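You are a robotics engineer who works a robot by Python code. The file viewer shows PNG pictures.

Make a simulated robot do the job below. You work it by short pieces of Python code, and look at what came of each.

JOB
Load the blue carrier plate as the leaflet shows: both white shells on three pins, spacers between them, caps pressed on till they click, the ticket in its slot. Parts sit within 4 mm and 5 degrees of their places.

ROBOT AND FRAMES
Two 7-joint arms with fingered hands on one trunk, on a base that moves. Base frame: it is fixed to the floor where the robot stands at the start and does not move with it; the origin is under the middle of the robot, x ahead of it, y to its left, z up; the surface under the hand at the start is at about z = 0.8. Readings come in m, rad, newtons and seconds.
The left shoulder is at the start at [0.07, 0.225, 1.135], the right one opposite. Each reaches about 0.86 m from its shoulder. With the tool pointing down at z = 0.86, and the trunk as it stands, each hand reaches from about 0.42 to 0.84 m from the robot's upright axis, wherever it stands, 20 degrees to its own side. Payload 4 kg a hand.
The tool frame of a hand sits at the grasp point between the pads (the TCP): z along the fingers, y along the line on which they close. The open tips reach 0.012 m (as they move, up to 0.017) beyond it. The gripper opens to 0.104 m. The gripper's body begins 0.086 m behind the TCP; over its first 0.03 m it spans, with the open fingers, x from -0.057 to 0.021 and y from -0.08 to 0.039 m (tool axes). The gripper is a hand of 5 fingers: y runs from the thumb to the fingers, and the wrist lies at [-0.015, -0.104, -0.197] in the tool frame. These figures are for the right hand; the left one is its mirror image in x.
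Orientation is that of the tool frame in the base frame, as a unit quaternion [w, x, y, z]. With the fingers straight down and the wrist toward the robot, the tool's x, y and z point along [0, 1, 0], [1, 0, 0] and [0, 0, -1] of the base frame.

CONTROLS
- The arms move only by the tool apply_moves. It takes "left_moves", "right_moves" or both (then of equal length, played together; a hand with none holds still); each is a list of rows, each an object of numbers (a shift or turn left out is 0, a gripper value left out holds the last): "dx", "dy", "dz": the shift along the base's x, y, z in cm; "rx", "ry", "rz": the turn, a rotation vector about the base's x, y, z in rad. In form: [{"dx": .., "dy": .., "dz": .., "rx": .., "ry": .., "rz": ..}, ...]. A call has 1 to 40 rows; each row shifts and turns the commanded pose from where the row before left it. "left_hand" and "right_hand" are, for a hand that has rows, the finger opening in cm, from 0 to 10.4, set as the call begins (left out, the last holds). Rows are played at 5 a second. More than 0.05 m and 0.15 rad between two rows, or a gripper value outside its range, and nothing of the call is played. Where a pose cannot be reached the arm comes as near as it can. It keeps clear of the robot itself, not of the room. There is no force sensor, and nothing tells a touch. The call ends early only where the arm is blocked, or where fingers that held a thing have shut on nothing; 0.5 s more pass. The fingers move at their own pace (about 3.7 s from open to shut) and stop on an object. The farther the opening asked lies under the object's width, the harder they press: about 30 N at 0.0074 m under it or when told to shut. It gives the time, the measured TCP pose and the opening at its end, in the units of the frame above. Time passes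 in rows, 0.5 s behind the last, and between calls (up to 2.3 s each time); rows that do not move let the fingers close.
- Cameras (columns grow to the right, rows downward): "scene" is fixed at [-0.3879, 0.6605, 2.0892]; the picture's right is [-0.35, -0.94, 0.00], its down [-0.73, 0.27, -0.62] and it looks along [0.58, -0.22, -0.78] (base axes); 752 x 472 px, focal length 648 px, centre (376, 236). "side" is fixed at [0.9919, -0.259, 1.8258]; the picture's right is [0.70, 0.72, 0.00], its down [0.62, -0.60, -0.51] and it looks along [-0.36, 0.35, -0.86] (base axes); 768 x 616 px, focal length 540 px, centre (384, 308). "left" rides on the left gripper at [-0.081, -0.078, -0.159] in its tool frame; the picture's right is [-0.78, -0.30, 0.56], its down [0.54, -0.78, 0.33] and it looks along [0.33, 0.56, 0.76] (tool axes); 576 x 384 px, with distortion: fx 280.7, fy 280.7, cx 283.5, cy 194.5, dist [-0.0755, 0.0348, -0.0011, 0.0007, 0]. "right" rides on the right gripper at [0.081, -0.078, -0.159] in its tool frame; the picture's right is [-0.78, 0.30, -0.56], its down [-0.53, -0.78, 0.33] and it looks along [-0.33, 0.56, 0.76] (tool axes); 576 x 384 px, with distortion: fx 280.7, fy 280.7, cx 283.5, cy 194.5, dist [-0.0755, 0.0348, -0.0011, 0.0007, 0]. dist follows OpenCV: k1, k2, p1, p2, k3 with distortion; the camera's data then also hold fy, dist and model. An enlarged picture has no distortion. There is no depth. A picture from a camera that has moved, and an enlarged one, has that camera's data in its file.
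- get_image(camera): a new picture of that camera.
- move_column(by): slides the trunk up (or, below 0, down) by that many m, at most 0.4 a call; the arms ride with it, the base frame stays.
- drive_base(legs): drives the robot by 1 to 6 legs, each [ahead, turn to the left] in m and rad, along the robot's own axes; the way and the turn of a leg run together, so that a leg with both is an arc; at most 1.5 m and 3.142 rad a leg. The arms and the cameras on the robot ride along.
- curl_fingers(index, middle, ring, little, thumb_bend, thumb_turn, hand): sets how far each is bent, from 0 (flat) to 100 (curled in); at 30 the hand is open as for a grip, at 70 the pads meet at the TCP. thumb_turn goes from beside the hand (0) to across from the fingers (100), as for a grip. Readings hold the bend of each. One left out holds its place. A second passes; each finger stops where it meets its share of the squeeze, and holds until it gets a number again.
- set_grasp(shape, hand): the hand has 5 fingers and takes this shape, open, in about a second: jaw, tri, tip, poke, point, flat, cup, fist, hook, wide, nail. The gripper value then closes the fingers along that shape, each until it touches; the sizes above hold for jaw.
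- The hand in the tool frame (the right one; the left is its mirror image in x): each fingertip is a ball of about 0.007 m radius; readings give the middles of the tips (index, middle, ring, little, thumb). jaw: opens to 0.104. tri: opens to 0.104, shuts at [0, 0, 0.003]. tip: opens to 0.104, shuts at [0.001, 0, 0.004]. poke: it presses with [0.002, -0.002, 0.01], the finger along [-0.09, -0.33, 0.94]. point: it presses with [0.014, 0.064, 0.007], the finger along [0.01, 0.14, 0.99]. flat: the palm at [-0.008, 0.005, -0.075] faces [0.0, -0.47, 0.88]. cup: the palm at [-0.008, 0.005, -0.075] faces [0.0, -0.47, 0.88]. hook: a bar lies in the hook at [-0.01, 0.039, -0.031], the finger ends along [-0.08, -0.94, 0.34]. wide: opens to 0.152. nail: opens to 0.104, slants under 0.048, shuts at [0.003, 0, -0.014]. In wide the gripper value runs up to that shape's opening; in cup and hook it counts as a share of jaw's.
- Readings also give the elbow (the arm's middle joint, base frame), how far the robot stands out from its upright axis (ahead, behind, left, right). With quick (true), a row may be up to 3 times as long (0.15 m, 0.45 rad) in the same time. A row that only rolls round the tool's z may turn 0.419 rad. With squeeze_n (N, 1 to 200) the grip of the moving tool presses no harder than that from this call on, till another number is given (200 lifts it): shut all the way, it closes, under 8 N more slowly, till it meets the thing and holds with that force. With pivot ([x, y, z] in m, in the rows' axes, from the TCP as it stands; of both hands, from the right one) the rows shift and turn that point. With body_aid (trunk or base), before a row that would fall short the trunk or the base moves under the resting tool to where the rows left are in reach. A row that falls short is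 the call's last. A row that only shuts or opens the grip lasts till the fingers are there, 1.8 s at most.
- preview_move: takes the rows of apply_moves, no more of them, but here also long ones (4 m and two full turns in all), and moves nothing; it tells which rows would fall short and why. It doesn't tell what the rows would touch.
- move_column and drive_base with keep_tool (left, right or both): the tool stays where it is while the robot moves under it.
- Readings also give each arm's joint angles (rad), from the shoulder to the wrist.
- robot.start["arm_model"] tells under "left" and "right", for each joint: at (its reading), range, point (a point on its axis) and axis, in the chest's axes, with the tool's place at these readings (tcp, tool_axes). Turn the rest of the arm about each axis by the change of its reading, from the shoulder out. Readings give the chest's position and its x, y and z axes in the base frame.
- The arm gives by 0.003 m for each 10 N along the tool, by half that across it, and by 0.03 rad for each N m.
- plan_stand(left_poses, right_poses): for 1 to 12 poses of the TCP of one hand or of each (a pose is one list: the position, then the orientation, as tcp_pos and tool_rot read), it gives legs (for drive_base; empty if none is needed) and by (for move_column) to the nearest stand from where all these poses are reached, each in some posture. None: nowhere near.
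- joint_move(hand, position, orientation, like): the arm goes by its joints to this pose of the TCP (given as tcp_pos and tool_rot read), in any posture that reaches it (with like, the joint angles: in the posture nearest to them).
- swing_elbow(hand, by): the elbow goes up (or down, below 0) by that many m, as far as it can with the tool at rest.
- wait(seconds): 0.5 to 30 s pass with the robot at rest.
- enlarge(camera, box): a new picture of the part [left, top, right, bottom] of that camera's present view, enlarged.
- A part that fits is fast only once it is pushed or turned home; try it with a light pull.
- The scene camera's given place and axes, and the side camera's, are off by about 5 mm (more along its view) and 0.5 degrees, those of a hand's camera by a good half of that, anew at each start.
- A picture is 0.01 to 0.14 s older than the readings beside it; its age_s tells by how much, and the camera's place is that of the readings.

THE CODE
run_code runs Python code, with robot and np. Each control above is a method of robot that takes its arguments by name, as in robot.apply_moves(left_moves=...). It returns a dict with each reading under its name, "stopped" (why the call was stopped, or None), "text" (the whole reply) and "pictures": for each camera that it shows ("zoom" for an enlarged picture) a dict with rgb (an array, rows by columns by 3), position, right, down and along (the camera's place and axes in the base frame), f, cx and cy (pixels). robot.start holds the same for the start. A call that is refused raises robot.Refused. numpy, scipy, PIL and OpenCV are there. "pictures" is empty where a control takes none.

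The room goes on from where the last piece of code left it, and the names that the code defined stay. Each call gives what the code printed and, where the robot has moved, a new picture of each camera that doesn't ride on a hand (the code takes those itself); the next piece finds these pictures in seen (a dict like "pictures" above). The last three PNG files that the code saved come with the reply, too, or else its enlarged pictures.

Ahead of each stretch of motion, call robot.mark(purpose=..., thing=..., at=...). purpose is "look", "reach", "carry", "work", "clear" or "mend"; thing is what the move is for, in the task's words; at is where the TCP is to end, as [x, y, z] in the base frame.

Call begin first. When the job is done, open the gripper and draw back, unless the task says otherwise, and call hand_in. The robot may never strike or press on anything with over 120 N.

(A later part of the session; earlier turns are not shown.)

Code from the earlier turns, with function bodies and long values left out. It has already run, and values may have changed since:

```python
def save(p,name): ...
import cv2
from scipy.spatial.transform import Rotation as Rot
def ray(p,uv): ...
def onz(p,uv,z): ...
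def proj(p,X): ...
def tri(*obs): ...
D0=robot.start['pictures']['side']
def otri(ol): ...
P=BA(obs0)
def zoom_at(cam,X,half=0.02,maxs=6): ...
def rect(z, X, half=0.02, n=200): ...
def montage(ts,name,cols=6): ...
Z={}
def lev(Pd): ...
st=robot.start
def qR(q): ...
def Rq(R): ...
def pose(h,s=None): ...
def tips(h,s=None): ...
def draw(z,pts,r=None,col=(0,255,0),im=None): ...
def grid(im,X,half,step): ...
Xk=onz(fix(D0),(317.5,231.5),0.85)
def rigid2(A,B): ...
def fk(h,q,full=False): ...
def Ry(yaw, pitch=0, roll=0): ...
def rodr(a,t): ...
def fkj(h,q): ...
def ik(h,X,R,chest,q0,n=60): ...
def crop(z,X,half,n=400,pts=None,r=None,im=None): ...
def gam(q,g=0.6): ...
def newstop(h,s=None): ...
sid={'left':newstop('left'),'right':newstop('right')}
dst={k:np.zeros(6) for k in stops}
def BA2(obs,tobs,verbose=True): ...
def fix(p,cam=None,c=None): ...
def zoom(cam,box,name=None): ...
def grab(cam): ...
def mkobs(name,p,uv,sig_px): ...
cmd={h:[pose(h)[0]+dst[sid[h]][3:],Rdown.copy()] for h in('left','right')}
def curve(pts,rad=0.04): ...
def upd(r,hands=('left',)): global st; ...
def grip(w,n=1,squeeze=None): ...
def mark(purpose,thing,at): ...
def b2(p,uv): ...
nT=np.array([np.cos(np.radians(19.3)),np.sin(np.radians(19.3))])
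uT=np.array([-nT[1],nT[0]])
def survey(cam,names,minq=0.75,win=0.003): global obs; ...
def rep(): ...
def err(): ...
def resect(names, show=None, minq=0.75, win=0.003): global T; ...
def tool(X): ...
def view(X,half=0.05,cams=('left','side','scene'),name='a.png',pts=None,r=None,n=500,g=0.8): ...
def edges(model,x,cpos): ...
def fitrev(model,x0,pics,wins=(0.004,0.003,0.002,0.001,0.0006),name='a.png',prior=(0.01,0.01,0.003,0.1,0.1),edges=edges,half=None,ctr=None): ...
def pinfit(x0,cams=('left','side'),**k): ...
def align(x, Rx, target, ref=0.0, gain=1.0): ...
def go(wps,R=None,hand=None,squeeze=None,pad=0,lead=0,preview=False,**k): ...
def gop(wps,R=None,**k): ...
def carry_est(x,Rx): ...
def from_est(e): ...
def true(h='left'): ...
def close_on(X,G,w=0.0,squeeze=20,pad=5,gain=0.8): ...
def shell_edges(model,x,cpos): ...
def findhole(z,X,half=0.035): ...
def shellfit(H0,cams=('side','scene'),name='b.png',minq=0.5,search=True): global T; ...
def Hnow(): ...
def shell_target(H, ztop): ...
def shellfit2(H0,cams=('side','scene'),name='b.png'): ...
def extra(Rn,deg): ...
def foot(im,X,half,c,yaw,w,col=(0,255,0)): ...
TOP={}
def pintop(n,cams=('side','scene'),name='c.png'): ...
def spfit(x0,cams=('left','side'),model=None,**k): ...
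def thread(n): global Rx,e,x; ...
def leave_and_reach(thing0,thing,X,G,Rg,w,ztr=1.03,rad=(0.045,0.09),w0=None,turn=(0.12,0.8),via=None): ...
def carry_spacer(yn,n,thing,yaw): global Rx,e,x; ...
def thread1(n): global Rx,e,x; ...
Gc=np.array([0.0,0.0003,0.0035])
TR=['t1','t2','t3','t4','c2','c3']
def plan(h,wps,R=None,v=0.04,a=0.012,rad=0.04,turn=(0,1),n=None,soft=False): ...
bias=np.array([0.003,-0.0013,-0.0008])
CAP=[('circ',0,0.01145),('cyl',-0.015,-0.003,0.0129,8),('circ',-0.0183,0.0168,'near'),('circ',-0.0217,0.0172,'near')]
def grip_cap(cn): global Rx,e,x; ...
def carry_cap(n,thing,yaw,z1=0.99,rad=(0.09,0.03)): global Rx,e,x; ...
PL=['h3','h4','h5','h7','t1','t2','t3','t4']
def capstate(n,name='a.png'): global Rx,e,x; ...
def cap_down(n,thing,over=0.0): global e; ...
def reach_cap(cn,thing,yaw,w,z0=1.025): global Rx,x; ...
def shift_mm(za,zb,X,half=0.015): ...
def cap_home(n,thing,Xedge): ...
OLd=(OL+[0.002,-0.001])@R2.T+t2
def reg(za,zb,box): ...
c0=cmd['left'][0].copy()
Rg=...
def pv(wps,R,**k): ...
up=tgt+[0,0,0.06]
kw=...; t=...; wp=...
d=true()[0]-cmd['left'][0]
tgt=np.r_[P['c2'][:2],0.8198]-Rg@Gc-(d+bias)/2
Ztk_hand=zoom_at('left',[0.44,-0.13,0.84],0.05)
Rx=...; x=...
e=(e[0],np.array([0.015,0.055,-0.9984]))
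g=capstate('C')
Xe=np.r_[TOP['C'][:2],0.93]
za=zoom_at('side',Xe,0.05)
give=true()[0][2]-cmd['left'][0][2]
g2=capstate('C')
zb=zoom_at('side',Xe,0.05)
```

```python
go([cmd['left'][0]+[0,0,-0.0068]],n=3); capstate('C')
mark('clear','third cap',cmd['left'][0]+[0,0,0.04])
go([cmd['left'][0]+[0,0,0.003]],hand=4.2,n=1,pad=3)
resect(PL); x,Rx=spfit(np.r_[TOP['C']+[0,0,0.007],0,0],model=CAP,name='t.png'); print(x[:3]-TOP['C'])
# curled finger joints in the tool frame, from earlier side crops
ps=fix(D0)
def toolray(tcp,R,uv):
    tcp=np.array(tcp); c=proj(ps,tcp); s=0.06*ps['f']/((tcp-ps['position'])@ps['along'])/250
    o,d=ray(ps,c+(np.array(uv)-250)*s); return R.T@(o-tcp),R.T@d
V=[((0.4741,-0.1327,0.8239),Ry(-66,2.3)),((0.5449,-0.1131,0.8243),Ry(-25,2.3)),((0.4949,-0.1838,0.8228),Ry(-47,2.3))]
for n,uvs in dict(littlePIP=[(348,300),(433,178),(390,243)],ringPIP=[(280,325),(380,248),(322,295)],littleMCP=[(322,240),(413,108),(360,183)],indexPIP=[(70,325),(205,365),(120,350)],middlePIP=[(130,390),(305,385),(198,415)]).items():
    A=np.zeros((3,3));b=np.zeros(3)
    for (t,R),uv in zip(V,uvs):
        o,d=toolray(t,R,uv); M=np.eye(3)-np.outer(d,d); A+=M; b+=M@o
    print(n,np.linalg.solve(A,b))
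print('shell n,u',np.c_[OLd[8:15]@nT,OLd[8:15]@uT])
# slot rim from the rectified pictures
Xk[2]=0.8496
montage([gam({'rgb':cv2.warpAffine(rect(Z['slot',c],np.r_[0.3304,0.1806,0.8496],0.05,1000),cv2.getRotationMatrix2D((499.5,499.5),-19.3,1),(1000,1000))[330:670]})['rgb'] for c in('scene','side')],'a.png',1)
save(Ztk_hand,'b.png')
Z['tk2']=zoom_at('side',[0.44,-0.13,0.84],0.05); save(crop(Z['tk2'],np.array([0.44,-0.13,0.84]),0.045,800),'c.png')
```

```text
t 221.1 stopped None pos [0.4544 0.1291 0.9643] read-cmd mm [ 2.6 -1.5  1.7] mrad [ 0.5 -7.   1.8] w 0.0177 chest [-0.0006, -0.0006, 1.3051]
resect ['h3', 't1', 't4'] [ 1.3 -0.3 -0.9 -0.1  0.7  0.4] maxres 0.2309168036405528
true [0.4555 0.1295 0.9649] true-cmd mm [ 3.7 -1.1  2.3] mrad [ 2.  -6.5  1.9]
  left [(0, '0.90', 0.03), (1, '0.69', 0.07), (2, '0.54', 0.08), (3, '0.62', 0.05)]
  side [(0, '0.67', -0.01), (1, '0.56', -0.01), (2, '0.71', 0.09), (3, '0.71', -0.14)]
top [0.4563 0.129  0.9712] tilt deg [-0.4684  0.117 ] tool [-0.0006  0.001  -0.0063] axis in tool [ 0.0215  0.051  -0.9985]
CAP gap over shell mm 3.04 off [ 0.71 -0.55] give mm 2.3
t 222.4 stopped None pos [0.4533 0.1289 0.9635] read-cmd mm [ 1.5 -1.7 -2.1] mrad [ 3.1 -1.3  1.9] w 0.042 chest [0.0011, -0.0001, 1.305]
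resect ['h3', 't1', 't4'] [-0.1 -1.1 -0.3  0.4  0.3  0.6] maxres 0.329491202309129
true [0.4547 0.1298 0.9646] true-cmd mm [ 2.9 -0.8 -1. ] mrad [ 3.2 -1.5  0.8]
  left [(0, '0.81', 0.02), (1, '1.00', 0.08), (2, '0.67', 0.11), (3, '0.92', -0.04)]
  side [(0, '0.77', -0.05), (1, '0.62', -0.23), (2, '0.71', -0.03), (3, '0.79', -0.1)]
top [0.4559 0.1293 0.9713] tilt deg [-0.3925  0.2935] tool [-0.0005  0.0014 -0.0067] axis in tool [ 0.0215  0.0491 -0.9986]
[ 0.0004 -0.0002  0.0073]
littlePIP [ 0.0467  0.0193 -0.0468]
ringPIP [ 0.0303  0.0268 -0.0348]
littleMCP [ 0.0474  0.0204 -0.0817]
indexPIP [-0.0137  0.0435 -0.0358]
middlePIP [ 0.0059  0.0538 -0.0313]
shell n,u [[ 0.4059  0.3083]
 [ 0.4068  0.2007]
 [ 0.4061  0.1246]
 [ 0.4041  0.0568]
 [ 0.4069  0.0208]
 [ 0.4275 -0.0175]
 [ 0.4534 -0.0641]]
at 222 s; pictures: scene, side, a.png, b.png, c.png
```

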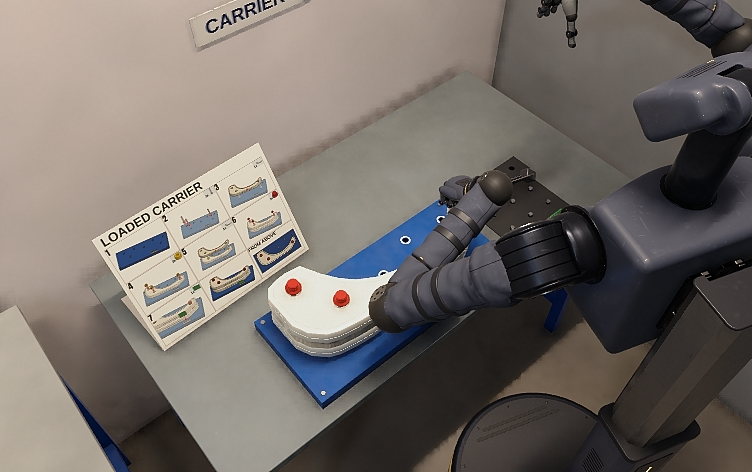

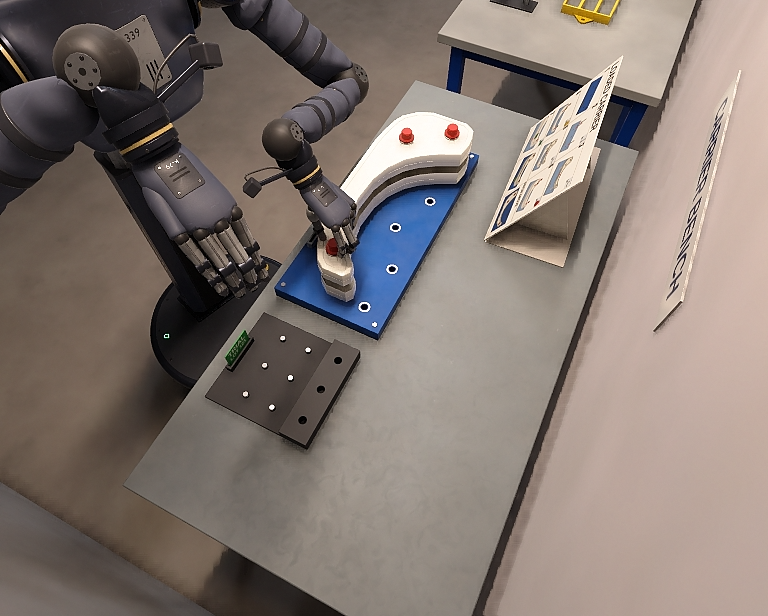

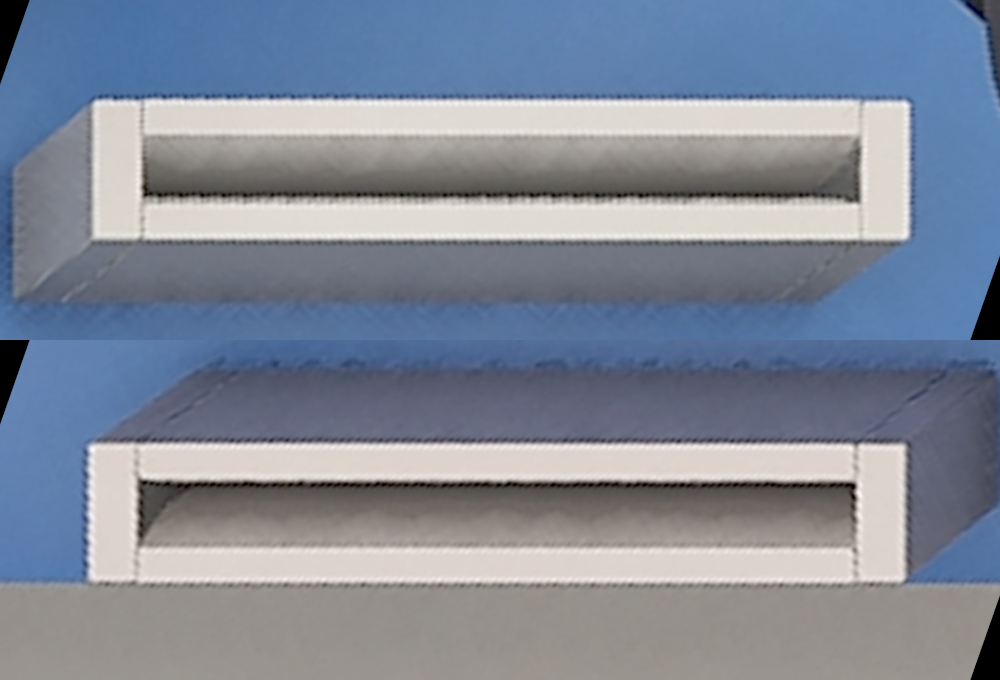

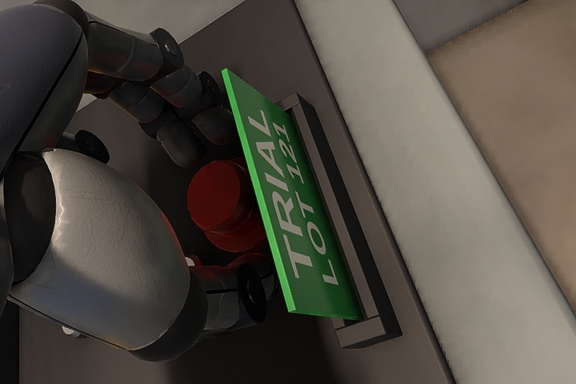

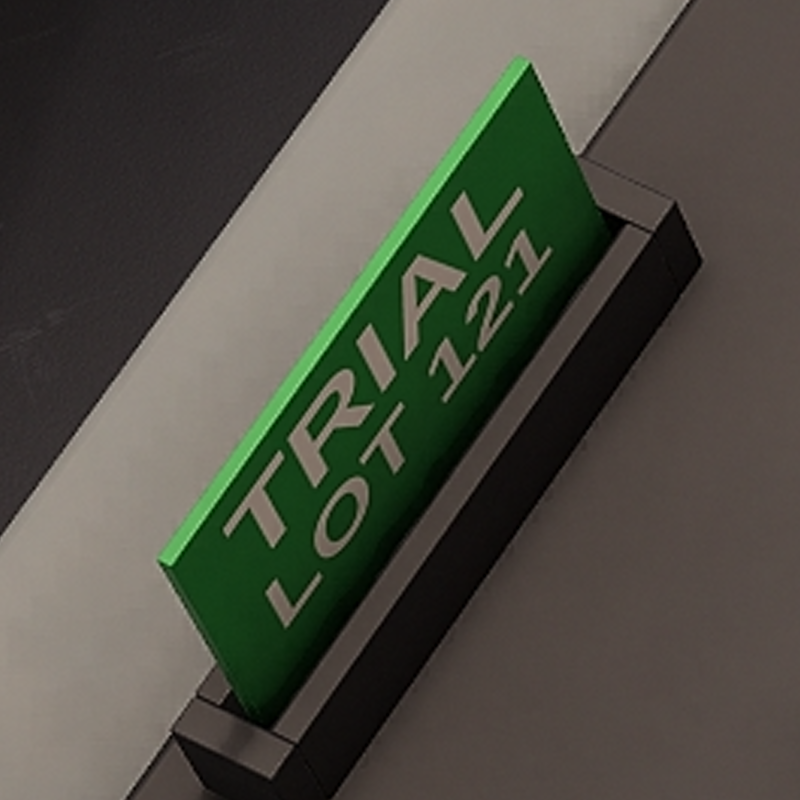

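```python
n3=np.r_[nT,0]; u3=np.r_[uT,0]; z3=np.array([0,0,1.]); RT=np.c_[n3,u3,z3]
SLOT=np.array([0.3303,0.1806,0.8500])
TK=dict(W=0.066,T=0.0026,H=0.055,hv=0.036,bottom=False)
def tk_edges(m,x,cpos):
    R=RT@Rot.from_rotvec(x[3:6]).as_matrix(); cl=R.T@(cpos-x[:3]); W,Tk,Hh=m['W'],m['T'],m['H']
    if len(x)>6: W,Tk=x[6:8]
    sn=np.sign(cl[0]); Pp=[];Tt=[];I=[]
    def seg(a,b,j,k=20):
        a=np.array(a);b=np.array(b); Pp.append(a+np.linspace(0.06,0.94,k)[:,None]*(b-a)); Tt.append(np.tile((b-a)/np.linalg.norm(b-a),(k,1))); I.extend([j]*k)
    seg([-sn*Tk/2,-W/2,0],[-sn*Tk/2,W/2,0],0); seg([sn*Tk/2,-W/2,0],[sn*Tk/2,W/2,0],1)
    for j,su in((2,-1),(3,1)):
        s=-sn if cl[1]*su>W/2 else sn
        seg([s*Tk/2,su*W/2,0],[s*Tk/2,su*W/2,-m['hv']],j)
    if m['bottom']: seg([sn*Tk/2,-W/2,-Hh],[sn*Tk/2,W/2,-Hh],4)
    return np.vstack(Pp)@R.T+x[:3],np.vstack(Tt)@R.T,np.array(I)
X0=onz(fix(crop(Z['tk2'],np.array([0.44,-0.13,0.84]),0.045,800)),((167+523)/2,(563+57)/2),0.861); print(X0)
xt=fitrev(TK,np.r_[X0,0,0,0,0.066,0.0026],[Z['tk2'],Ztk_hand,Z['ticket','scene']],wins=(0.002,0.001,0.0007,0.0005),prior=(.003,.003,.002,.02,.02,.02,.002,.001),edges=tk_edges,half=0.05)
print(xt,xt[:3]@RT,SLOT@RT)
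xt=fitrev(TK,xt,[Z['tk2'],Z['ticket','scene']],wins=(0.001,0.0007,0.0005),prior=(.003,.003,.002,.02,.02,.02,.002,.001),edges=tk_edges,half=0.05,name='b.png')
print(xt,xt[:3]@RT)
Rt=Rot.from_rotvec(-np.radians(32)*u3).as_matrix()@Ry(19.3-90); print(RT.T@Rt)
for cz in(1.305,1.385):
    q=st['left_joint angles']
    for n,X in(('tk up',xt[:3]+[0,0,0.05]),('tk',xt[:3]-[0,0,0.006]),('slot up',SLOT+[0,0,0.07]),('slot',SLOT+[0,0,0.033])):
        q,e_,mg,j,el=ik('left',X,Rt,np.array([0,0,cz]),q); print(cz,n,q,round(e_,4),round(mg,2),j,el)
```

```text
[ 0.4385 -0.1305  0.861 ]
  side [(0, '1.00', -0.02), (1, '1.00', 0.0), (2, '0.95', 0.01), (3, '1.00', 0.04)]
  left [(0, '1.00', -0.05), (1, '1.00', -0.04), (2, '0.95', 0.25), (3, '0.50', 0.35)]
  scene [(0, '1.00', 0.21), (1, '1.00', 0.21), (2, '1.00', -0.03), (3, '1.00', 0.03)]
[ 0.4386 -0.1302  0.8617 -0.0037 -0.0059  0.002   0.0698  0.002 ] [ 0.371  -0.2679  0.8617] [0.3714 0.0613 0.85  ]
  side [(0, '1.00', -0.01), (1, '1.00', 0.0), (2, '1.00', -0.0), (3, '1.00', 0.0)]
  scene [(0, '1.00', -0.0), (1, '1.00', 0.0), (2, '1.00', 0.01), (3, '1.00', -0.0)]
[ 0.4388 -0.1303  0.8621  0.0013  0.0019 -0.0007  0.0696  0.002 ] [ 0.3711 -0.268   0.8621]
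[[ 0.848  -0.      0.5299]
 [-0.     -1.      0.    ]
 [ 0.5299 -0.     -0.848 ]]
1.305 tk up [ 0.8177  0.1317 -1.5387  1.7669  0.1104 -1.1956  0.2881] 0.0 0.53 1 [0.3109 0.2484 1.0801]
1.305 tk [ 0.7227  0.1245 -1.5566  1.6328  0.0081 -1.0658  0.299 ] 0.0 0.53 1 [0.2883 0.2461 1.0579]
1.305 slot up [ 0.5733  1.2488 -1.5572  2.4576 -0.1758 -0.7699  0.3792] 0.0 0.06 3 [0.137  0.5316 1.2016]
1.305 slot [ 0.4763  1.1935 -1.5294  2.3493 -0.277  -0.7211  0.4213] 0.0 0.16 3 [0.1348 0.5244 1.181 ]
1.385 tk up [ 0.6993  0.116  -1.5772  1.5657 -0.0297 -1.0074  0.3262] 0.0 0.52 1 [0.2822 0.2433 1.1324]
1.385 tk [ 0.6042  0.0806 -1.562   1.3834 -0.1361 -0.8613  0.3453] 0.0 0.48 1 [0.2578 0.2316 1.1132]
1.385 slot up [ 0.4159  1.1255 -1.5342  2.2144 -0.3955 -0.6662  0.4978] 0.0 0.3 3 [0.1352 0.5142 1.2389]
1.385 slot [ 0.3383  1.0625 -1.4944  2.0906 -0.4837 -0.6105  0.5471] 0.0 0.42 3 [0.1303 0.5035 1.2177]
at 222 s; pictures: a.png, b.png
```

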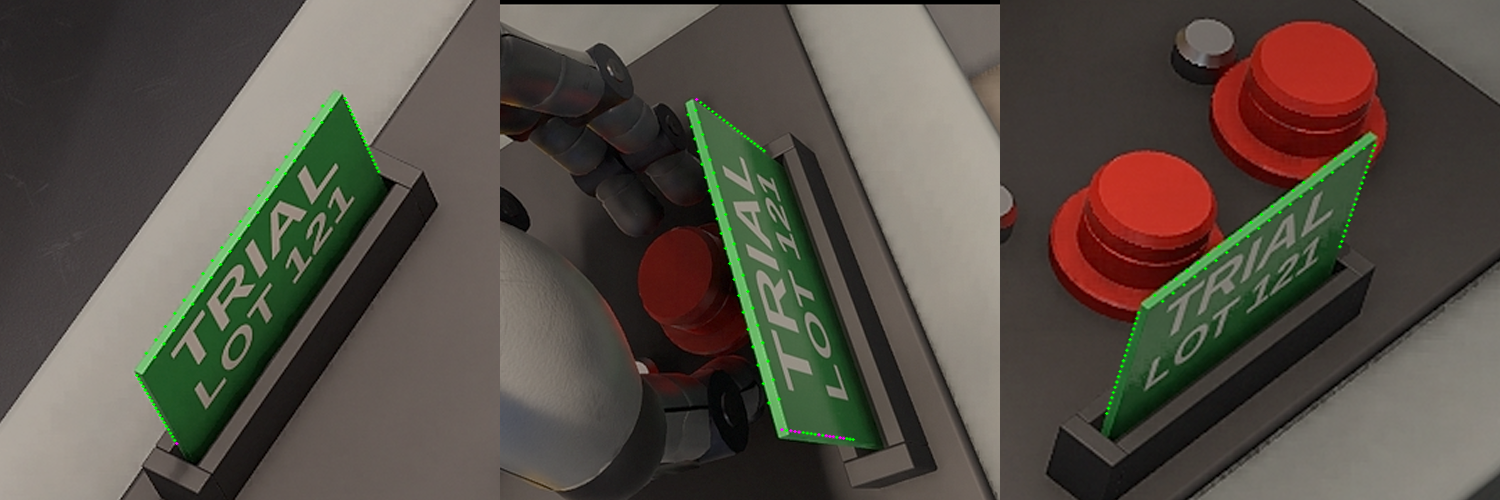

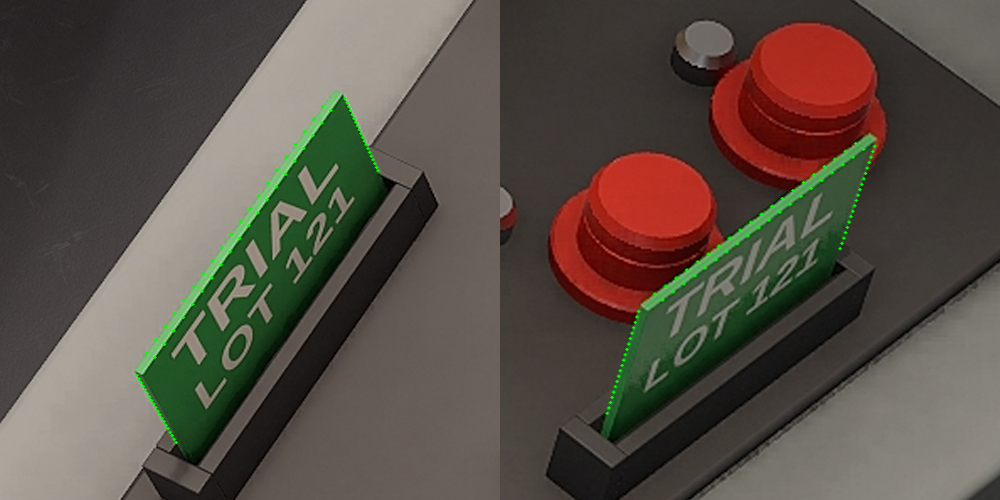

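```python
TK.update(W=0.0697,T=0.002,H=0.056); xt=xt[:6].copy()
mark('clear','third cap',cmd['left'][0]+[0,0,0.07])
r=robot.move_column(by=0.07); cmd['left'][0]=cmd['left'][0]+[0,0,0.07]; upd(r,('left','right'))
Gt=np.array([0,0,0.0035]); pinch=xt[:3]-[0,0,0.010]; tgt=pinch-Rt@Gt-bias
mark('reach','ticket',tgt)
r=robot.set_grasp(shape='tip',hand='left'); upd(r); print(st['left_bend'],st['left_fingertips'])
wp=[tgt+[0,0.03,0.17],tgt+[0,0,0.07],tgt+[0,0,0.025]]
gop(wp,Rt,a=0.007,rad=[0.08,0.03],turn=(0.03,0.85),hand=8.2,squeeze=8)
print(st['left_bend'],st['left_fingertips'],st['left_joint angles'],st['left_elbow'])
resect(['t1','t2','t3','t4'],minq=0.6)
def ttips():
    p,R=true(); return p+np.array(st['left_fingertips'])@R.T
print((ttips()-xt[:3])@RT)
view(xt[:3],0.065,pts=ttips(),r=0.007);
```

```text
t 223.8 stopped None pos [0.4534 0.1305 1.0325] read-cmd mm [ 1.6 -0.1 -3.1] mrad [ 3.1 -1.3  1.9] w 0.0424 chest [0.0004, -0.001, 1.3756]
t 224.7 stopped None pos [0.4539 0.1306 1.034 ] read-cmd mm [ 2.1 -0.  -1.6] mrad [ 3.1 -1.3  1.9] w 0.0912 chest [0.0004, -0.0008, 1.3756]
[31.0, 91.0, 95.0, 96.0, 35.0, 98.0] [[-0.001, 0.0584, 0.002], [0.0099, -0.0027, -0.046], [0.0253, -0.0065, -0.0555], [0.037, -0.0078, -0.0622], [-0.001, -0.058, 0.0022]]
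21 in reach
t 229.6 stopped None pos [ 0.4382 -0.13    0.8779] read-cmd mm [ 4.1 -0.4 -2.9] mrad [ 2.5 -0.5  4.7] w 0.0814 chest [0.0004, -0.001, 1.3756]
[38.0, 93.0, 95.0, 96.0, 39.0, 99.0] [[0.0005, 0.0481, 0.0043], [0.0088, -0.0039, -0.0465], [0.0253, -0.0065, -0.0555], [0.0363, -0.0077, -0.0629], [0.0004, -0.0492, 0.0025]] [0.709, 0.101, -1.641, 1.496, -0.063, -0.96, 0.405] [0.2849, 0.2362, 1.1257]
resect [] [0. 0. 0. 0. 0. 0.] maxres None
true [ 0.4373 -0.1294  0.8772] true-cmd mm [ 3.2  0.2 -3.6] mrad [ 3.6 -0.9  3.5]
[[ 0.0017 -0.0468  0.0117]
 [-0.0184  0.005   0.0593]
 [-0.0093  0.0076  0.0757]
 [-0.0039  0.0088  0.0878]
 [ 0.0003  0.0505  0.0134]]
at 230 s; pictures: scene, side, a.png
```

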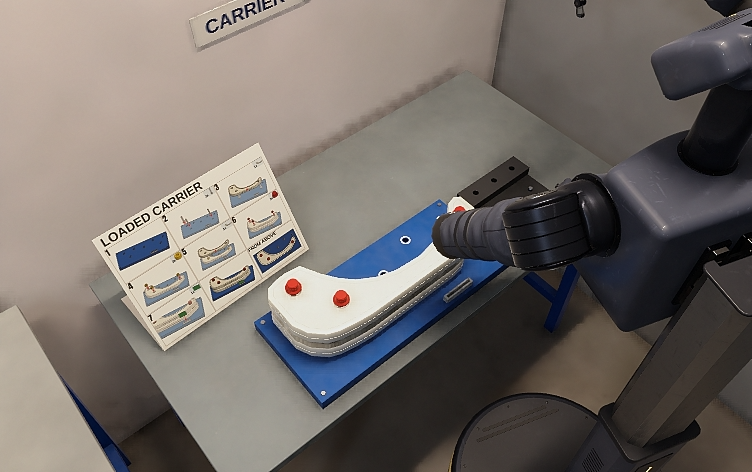

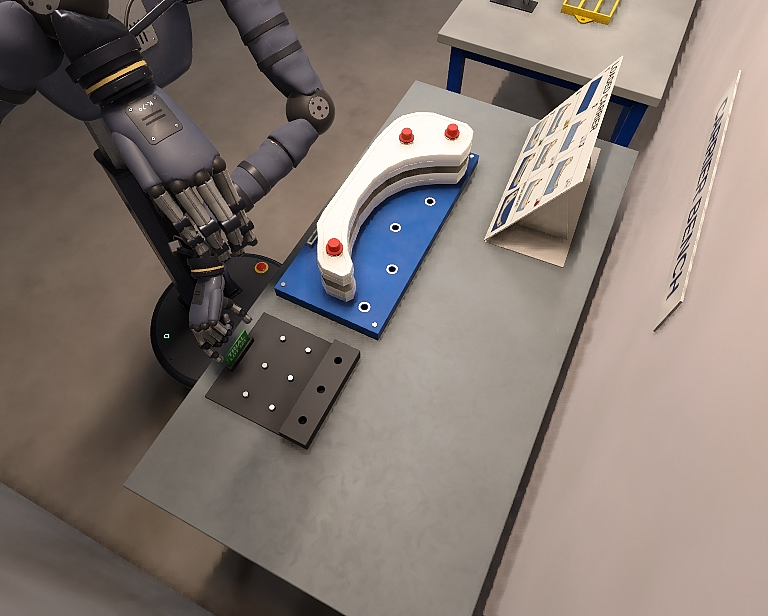

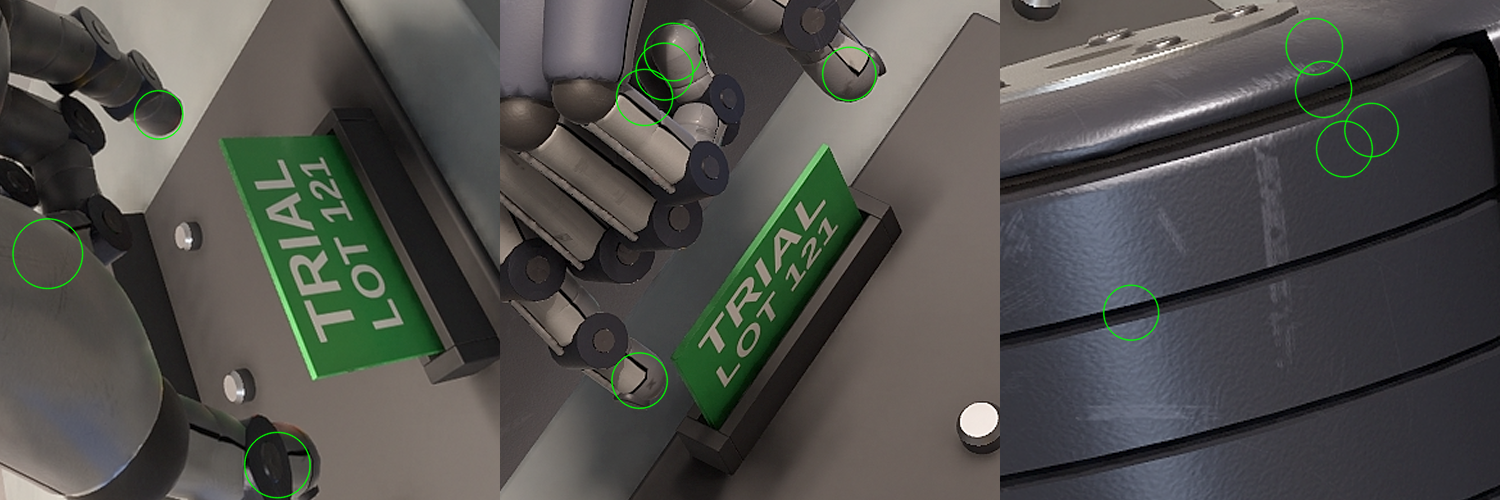

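```python
def resect_tk(xk):
    grab('left'); z=zoom_at('left',xk[:3]-[0,0,0.015],0.045)
    x_=fitrev(TK,xk,[z],wins=(0.003,0.0015,0.001,0.0005),prior=(.001,.001,.001,.001,.001,.001),edges=tk_edges,half=0.05,name='t.png')
    dst[sid['left']][3:]-=x_[:3]-xk[:3]; print('hand pose fix mm',-(x_[:3]-xk[:3])*1000); rep()
resect_tk(xt)
tp=ttips(); print((tp-xt[:3])@RT)
ims=[];Q={}
for i in(0,4):
    for cam in('left','side'):
        q=crop(zoom_at(cam,tp[i],0.02),tp[i],0.016,400); Q[i,cam]=q; ims.append(draw(gam(q),[tp[i]],0.007))
montage(ims,'a.png',4)
```

```text
left [(0, '1.00', 0.04), (1, '1.00', -0.02), (2, '0.95', 0.0), (3, '1.00', 0.01)]
hand pose fix mm [0.8012 0.5188 3.4401]
true [ 0.4381 -0.1289  0.8807] true-cmd mm [ 4.   0.7 -0.1] mrad [ 3.6 -0.9  3.5]
[[ 0.0026 -0.0465  0.0151]
 [-0.0175  0.0053  0.0627]
 [-0.0083  0.0078  0.0791]
 [-0.003   0.009   0.0912]
 [ 0.0013  0.0508  0.0169]]
at 230 s; pictures: t.png, a.png
```

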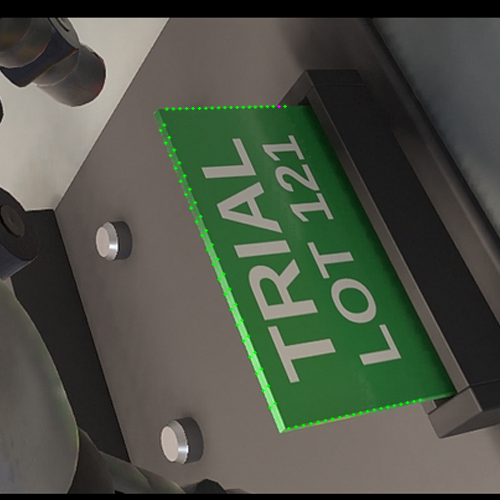

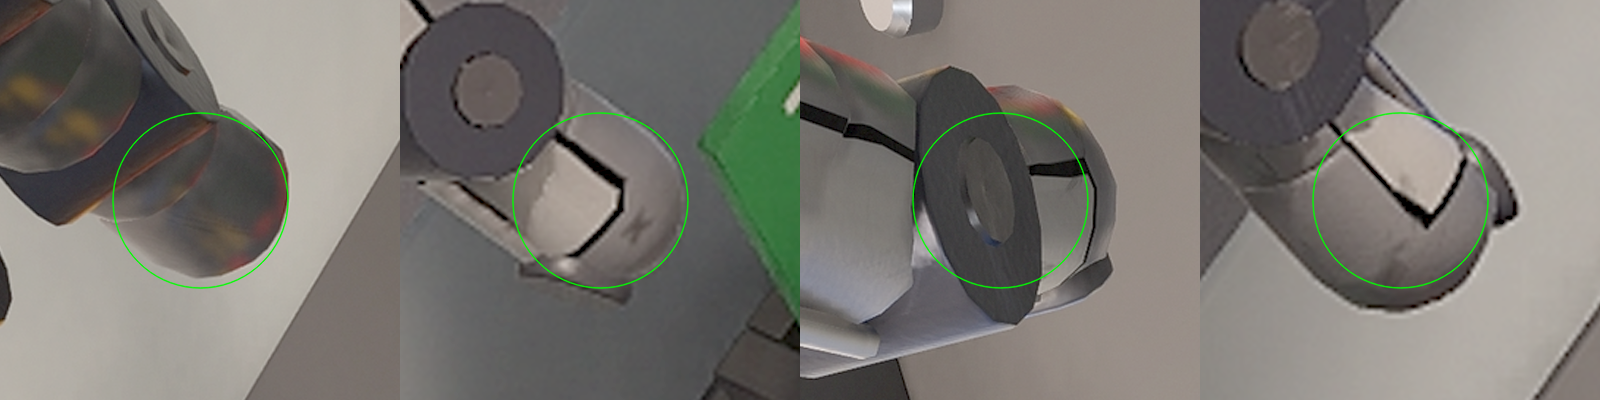

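```python
I_,r1=tri((fix(Q[0,'left']),(207,196)),(fix(Q[0,'side']),(200,203))); Th,r2=tri((fix(Q[4,'left']),(215,187)),(fix(Q[4,'side']),(193,215)))
print(r1,r2,(I_-xt[:3])@RT,(Th-xt[:3])@RT,tool(I_),tool(Th))
TI,TT=tool(I_),tool(Th)
v_=Th-I_; yawerr=np.arctan2(-(v_@n3),v_@u3); print('yaw err',np.degrees(yawerr))
D=Rot.from_rotvec([0,0,-yawerr]).as_matrix(); mid=(I_+Th)/2
pn=cmd['left'][0]+(xt[:3]-[0,0,0.011])-mid
gop([pn+[0,0,0.012],pn],D@cmd['left'][1],a=0.005,rad=0.005,soft=True,turn=(0,0.5))
dst[sid['left']]=np.zeros(6); resect_tk(xt)
p,R=true(); tp=p+np.array([TI,TT])@R.T; print((tp-xt[:3])@RT)
ims=[]
for i in(0,1):
    for cam in('left','side'):
        q=crop(zoom_at(cam,tp[i],0.02),tp[i],0.016,400); Q[i,cam]=q; ims.append(draw(gam(q),[tp[i]],[0.0066,0.0077][i]))
montage(ims,'a.png',4)
```

```text
[0.0001, 0.0001] [0.0001, 0.0001] [ 0.0024 -0.0467  0.0145] [0.0008 0.0501 0.0154] [0.     0.0482 0.0047] [-0.0008 -0.0485  0.0035]
yaw err 0.9729214997014485
6 in reach
t 231.3 stopped None pos [ 0.4346 -0.1317  0.8515] read-cmd mm [ 1.5  0.  -3.4] mrad [ 3.8 -1.1  2.8] w 0.0814 chest [0.0004, -0.001, 1.3756]
  left [(0, '1.00', 0.03), (1, '1.00', -0.02), (2, '1.00', -0.01), (3, '0.95', 0.01)]
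hand pose fix mm [0.5732 0.5807 1.5909]
true [ 0.4348 -0.1319  0.8548] true-cmd mm [ 1.7 -0.1 -0.1] mrad [ 3.1 -1.6  1.6]
[[-0.0026 -0.0484 -0.0114]
 [-0.0024  0.0483 -0.0106]]
at 231 s; pictures: scene, side, t.png, a.png
```

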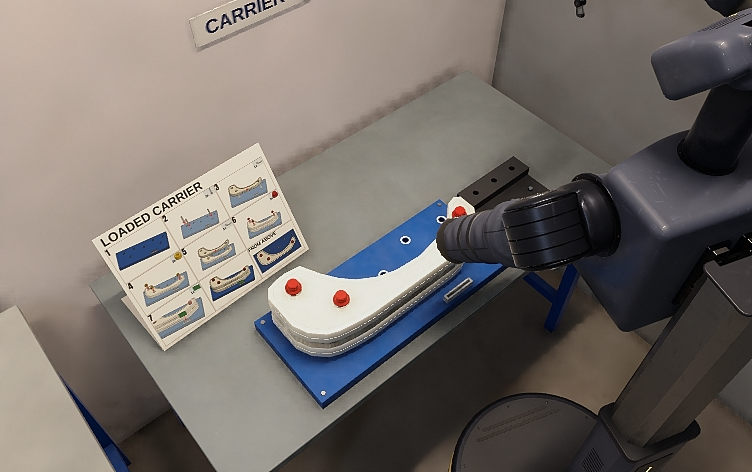

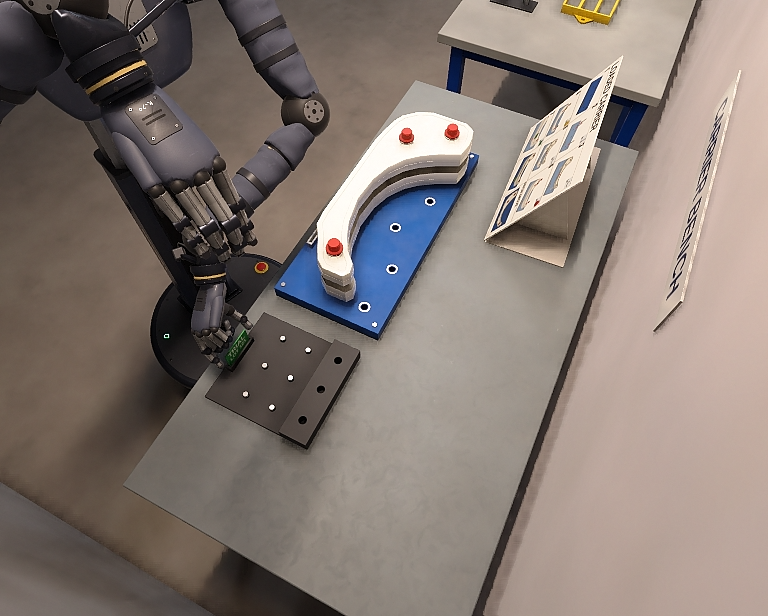

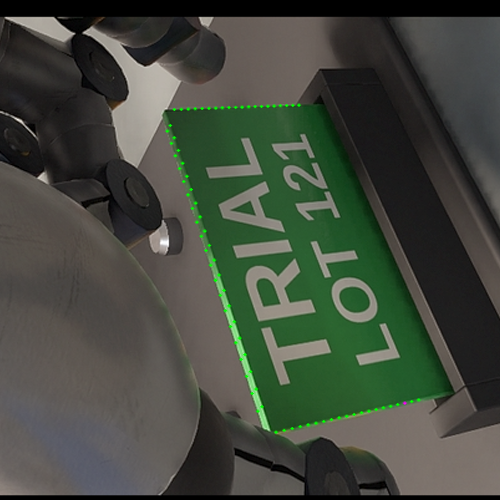

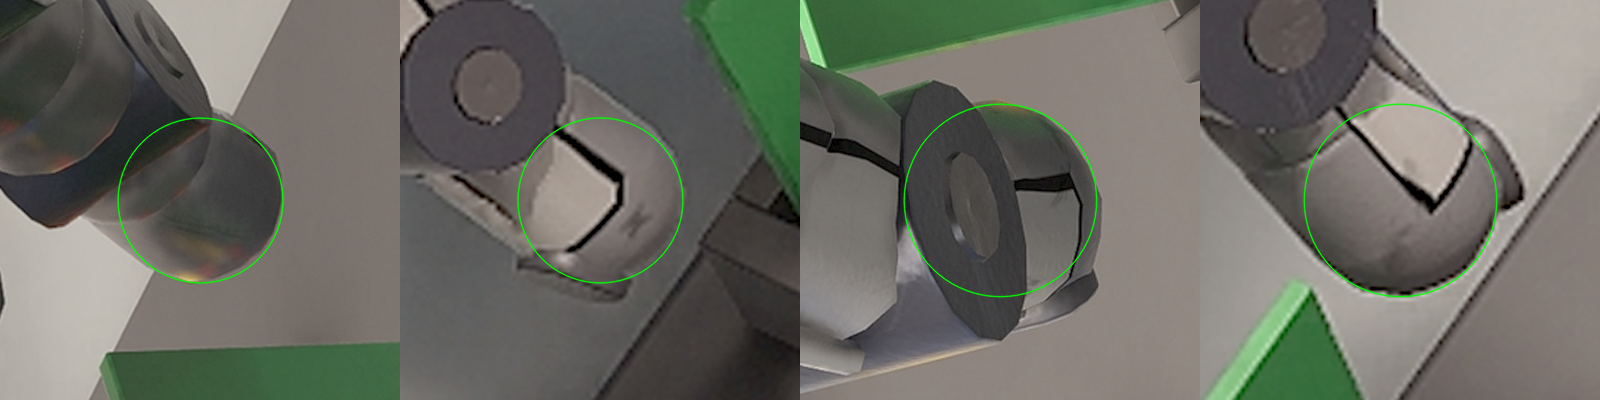

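```python
go([cmd['left'][0]+n3*0.0026],n=2)
dst[sid['left']]=np.zeros(6); resect_tk(xt)
p,R=true(); tp=p+np.array([TI,TT])@R.T; off=(tp-xt[:3])@RT; print(off)
if np.abs(off[:,0]).max()<0.0009:
    grip(6.2,n=4,squeeze=8)
    grab('left'); dst[sid['left']]=np.zeros(6)
    dst[sid['left']][3:]=p-true()[0]
    xk=fitrev(TK,xt,[zoom_at(c,xt[:3]-[0,0,0.015],0.05) for c in('left','side')],wins=(0.003,0.0015,0.001,0.0005),prior=(.003,.003,.002,.05,.05,.05),edges=tk_edges,half=0.06)
    print((xk[:3]-xt[:3])@RT,np.degrees(xk[3:]))
```

```text
t 231.9 stopped None pos [ 0.4379 -0.132   0.8528] read-cmd mm [ 2.3 -1.1 -2.1] mrad [ 3.8 -1.1  2.8] w 0.0814 chest [0.0005, -0.001, 1.3756]
  left [(0, '1.00', 0.05), (1, '1.00', -0.04), (2, '1.00', -0.0), (3, '1.00', 0.0)]
hand pose fix mm [ 0.6382 -0.9228  2.1609]
true [ 0.4381 -0.1313  0.8553] true-cmd mm [ 2.5 -0.4  0.4] mrad [ 4.8 -0.8  1.4]
[[ 0.0007 -0.0489 -0.011 ]
 [ 0.0009  0.0478 -0.01  ]]
at 232 s; pictures: scene, side, t.png
```

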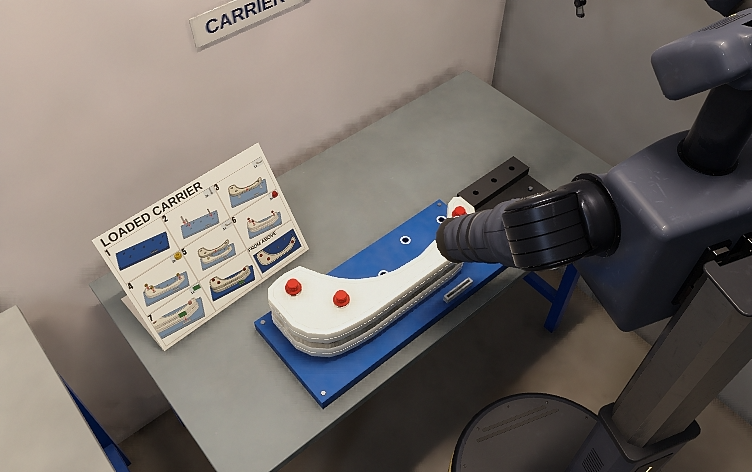

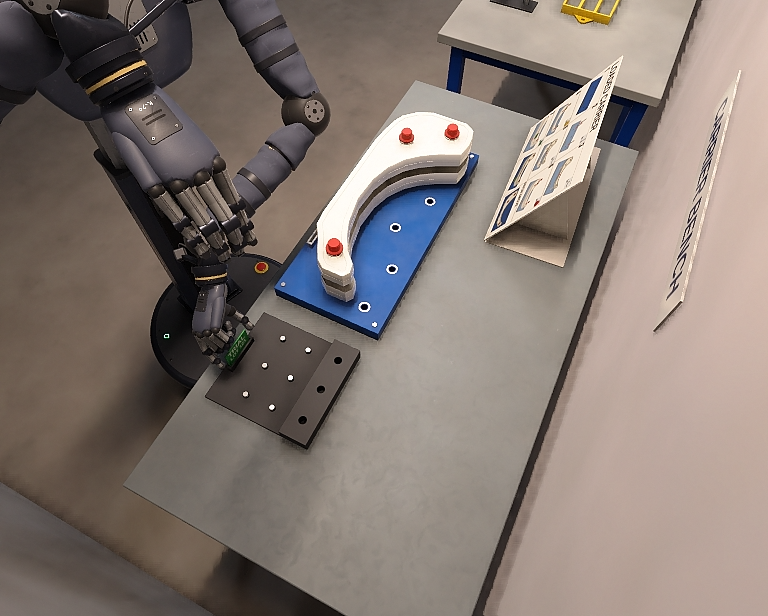

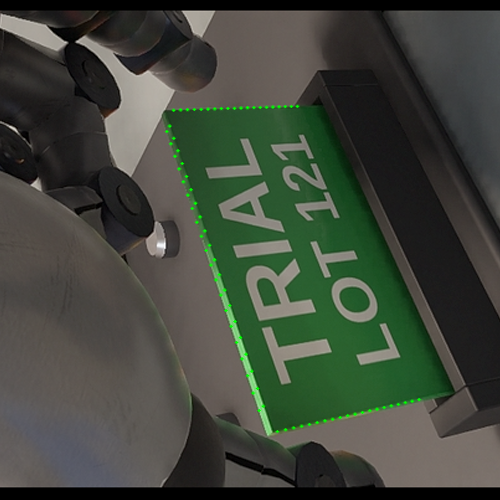

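```python
p0_,R0t=true()
grip(6.2,n=4,squeeze=8)
grab('left'); dst[sid['left']]=np.zeros(6); dst[sid['left']][:3]=Rot.from_matrix(R0t@true()[1].T).as_rotvec()
dst[sid['left']][3:]=p0_-true()[0]
xk=fitrev(TK,xt,[zoom_at(c,xt[:3]-[0,0,0.015],0.055) for c in('left','side')],wins=(0.003,0.0015,0.001,0.0005),prior=(.003,.003,.002,.05,.05,.05),edges=tk_edges,half=0.06)
print((xk[:3]-xt[:3])@RT,np.degrees(xk[3:]))
```

```text
t 233.6 stopped None pos [ 0.4379 -0.1319  0.8527] read-cmd mm [ 2.3 -1.  -2.2] mrad [ 3.8 -1.1  2.8] w 0.066 chest [0.0004, -0.001, 1.3756]
[45.0, 99.0, 100.0, 100.0, 44.0, 100.0] [[0.0005, 0.0387, 0.0038], [0.0093, -0.0033, -0.0563], [0.0247, -0.0068, -0.0631], [0.0367, -0.0067, -0.068], [0.0004, -0.0411, 0.0037]]
  left [(0, '0.90', 0.0), (1, '1.00', -0.01), (2, '0.70', -0.06), (3, '0.65', 0.04)]
  side [(0, '1.00', 0.04), (1, '1.00', -0.08), (2, '0.75', 0.05), (3, '0.90', 0.0)]
[ 0.0001 -0.0005  0.0001] [-0.0376  0.8763 -0.1152]
at 234 s; pictures: scene, side, a.png
```

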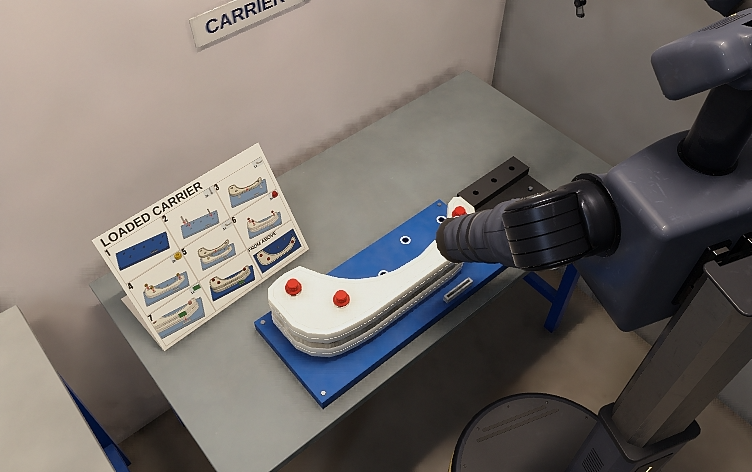

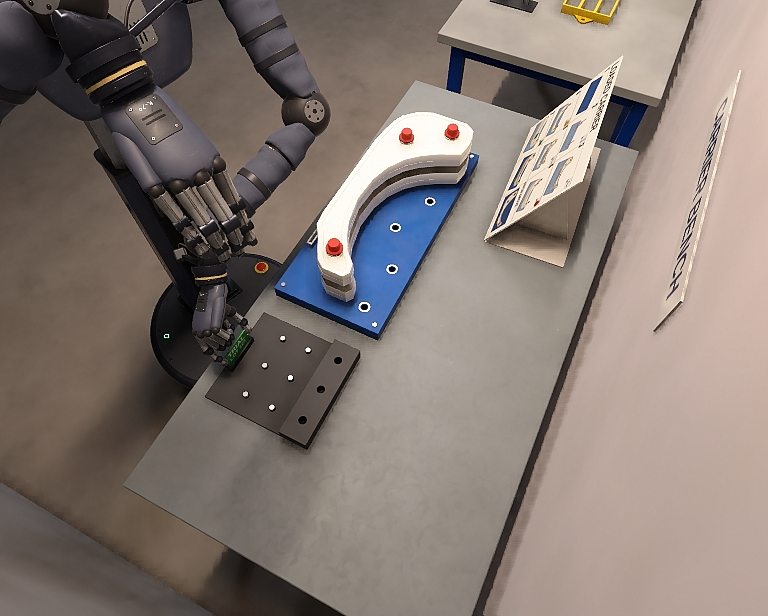

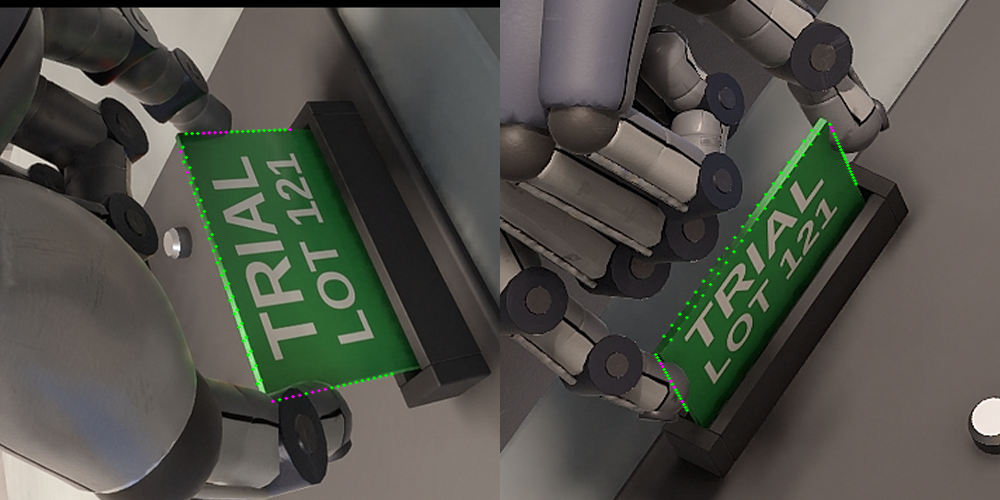

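```python
def tk_in_tool(xk):
    p,R=true(); return R.T@(xk[:3]-p),R.T@RT@Rot.from_rotvec(xk[3:6]).as_matrix()
def tk_now(et):
    p,R=true(); return np.r_[p+R@et[0],Rot.from_matrix(RT.T@R@et[1]).as_rotvec()]
et=tk_in_tool(xk); c0=cmd['left'][0].copy()
pn=c0+(SLOT+[0,0,0.056+0.006])-xk[:3]
mark('carry','ticket',pn-[0,0,0.022])
wp=[np.r_[c0[:2],pn[2]+0.012],pn+[0,0,0.014]-n3*0.003,pn]
gop(wp,a=0.005,v=0.028,rad=[0.04,0.012],soft=True)
print(st['left_fingertips'],st['left_joint angles'])
def slot_edges(m,x,cpos):
    R=RT@Rot.from_rotvec(x[3:6]).as_matrix(); Pp=[];Tt=[];I=[]
    def seg(a,b,j,k):
        a=np.array(a);b=np.array(b); Pp.append(a+np.linspace(0.1,0.9,k)[:,None]*(b-a)); Tt.append(np.tile((b-a)/np.linalg.norm(b-a),(k,1))); I.extend([j]*k)
    for j,n_ in enumerate((-0.007,-0.0033,0.0033,0.007)): seg([n_,-0.036,0],[n_,0.036,0],j,16)
    for j,(u_,w_) in enumerate(((-0.0409,0.007),(-0.0359,0.0033),(0.0359,0.0033),(0.0409,0.007))): seg([-w_,u_,0],[w_,u_,0],4+j,8)
    return np.vstack(Pp)@R.T+x[:3],np.vstack(Tt)@R.T,np.array(I)
grab('left'); dst[sid['left']]=np.zeros(6); rep()
view(SLOT+[0,0,0.025],0.065,name='b.png');
```

```text
22 in reach
t 238.3 stopped None pos [0.3299 0.1795 0.9032] read-cmd mm [ 3.1 -0.9 -1.5] mrad [ 3.8 -1.1  2.8] w 0.0665 chest [0.0004, -0.0008, 1.3758]
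[[0.0007, 0.0409, 0.0046], [0.0081, -0.002, -0.0588], [0.0252, -0.0039, -0.0654], [0.037, -0.0056, -0.0711], [0.0007, -0.0405, 0.003]] [0.546, 1.114, -1.696, 2.192, -0.459, -0.675, 0.592]
true [0.3287 0.1796 0.9036] true-cmd mm [ 1.9 -0.9 -1.1] mrad [ 3.9 -1.4 -1.6]
at 238 s; pictures: scene, side, b.png
```

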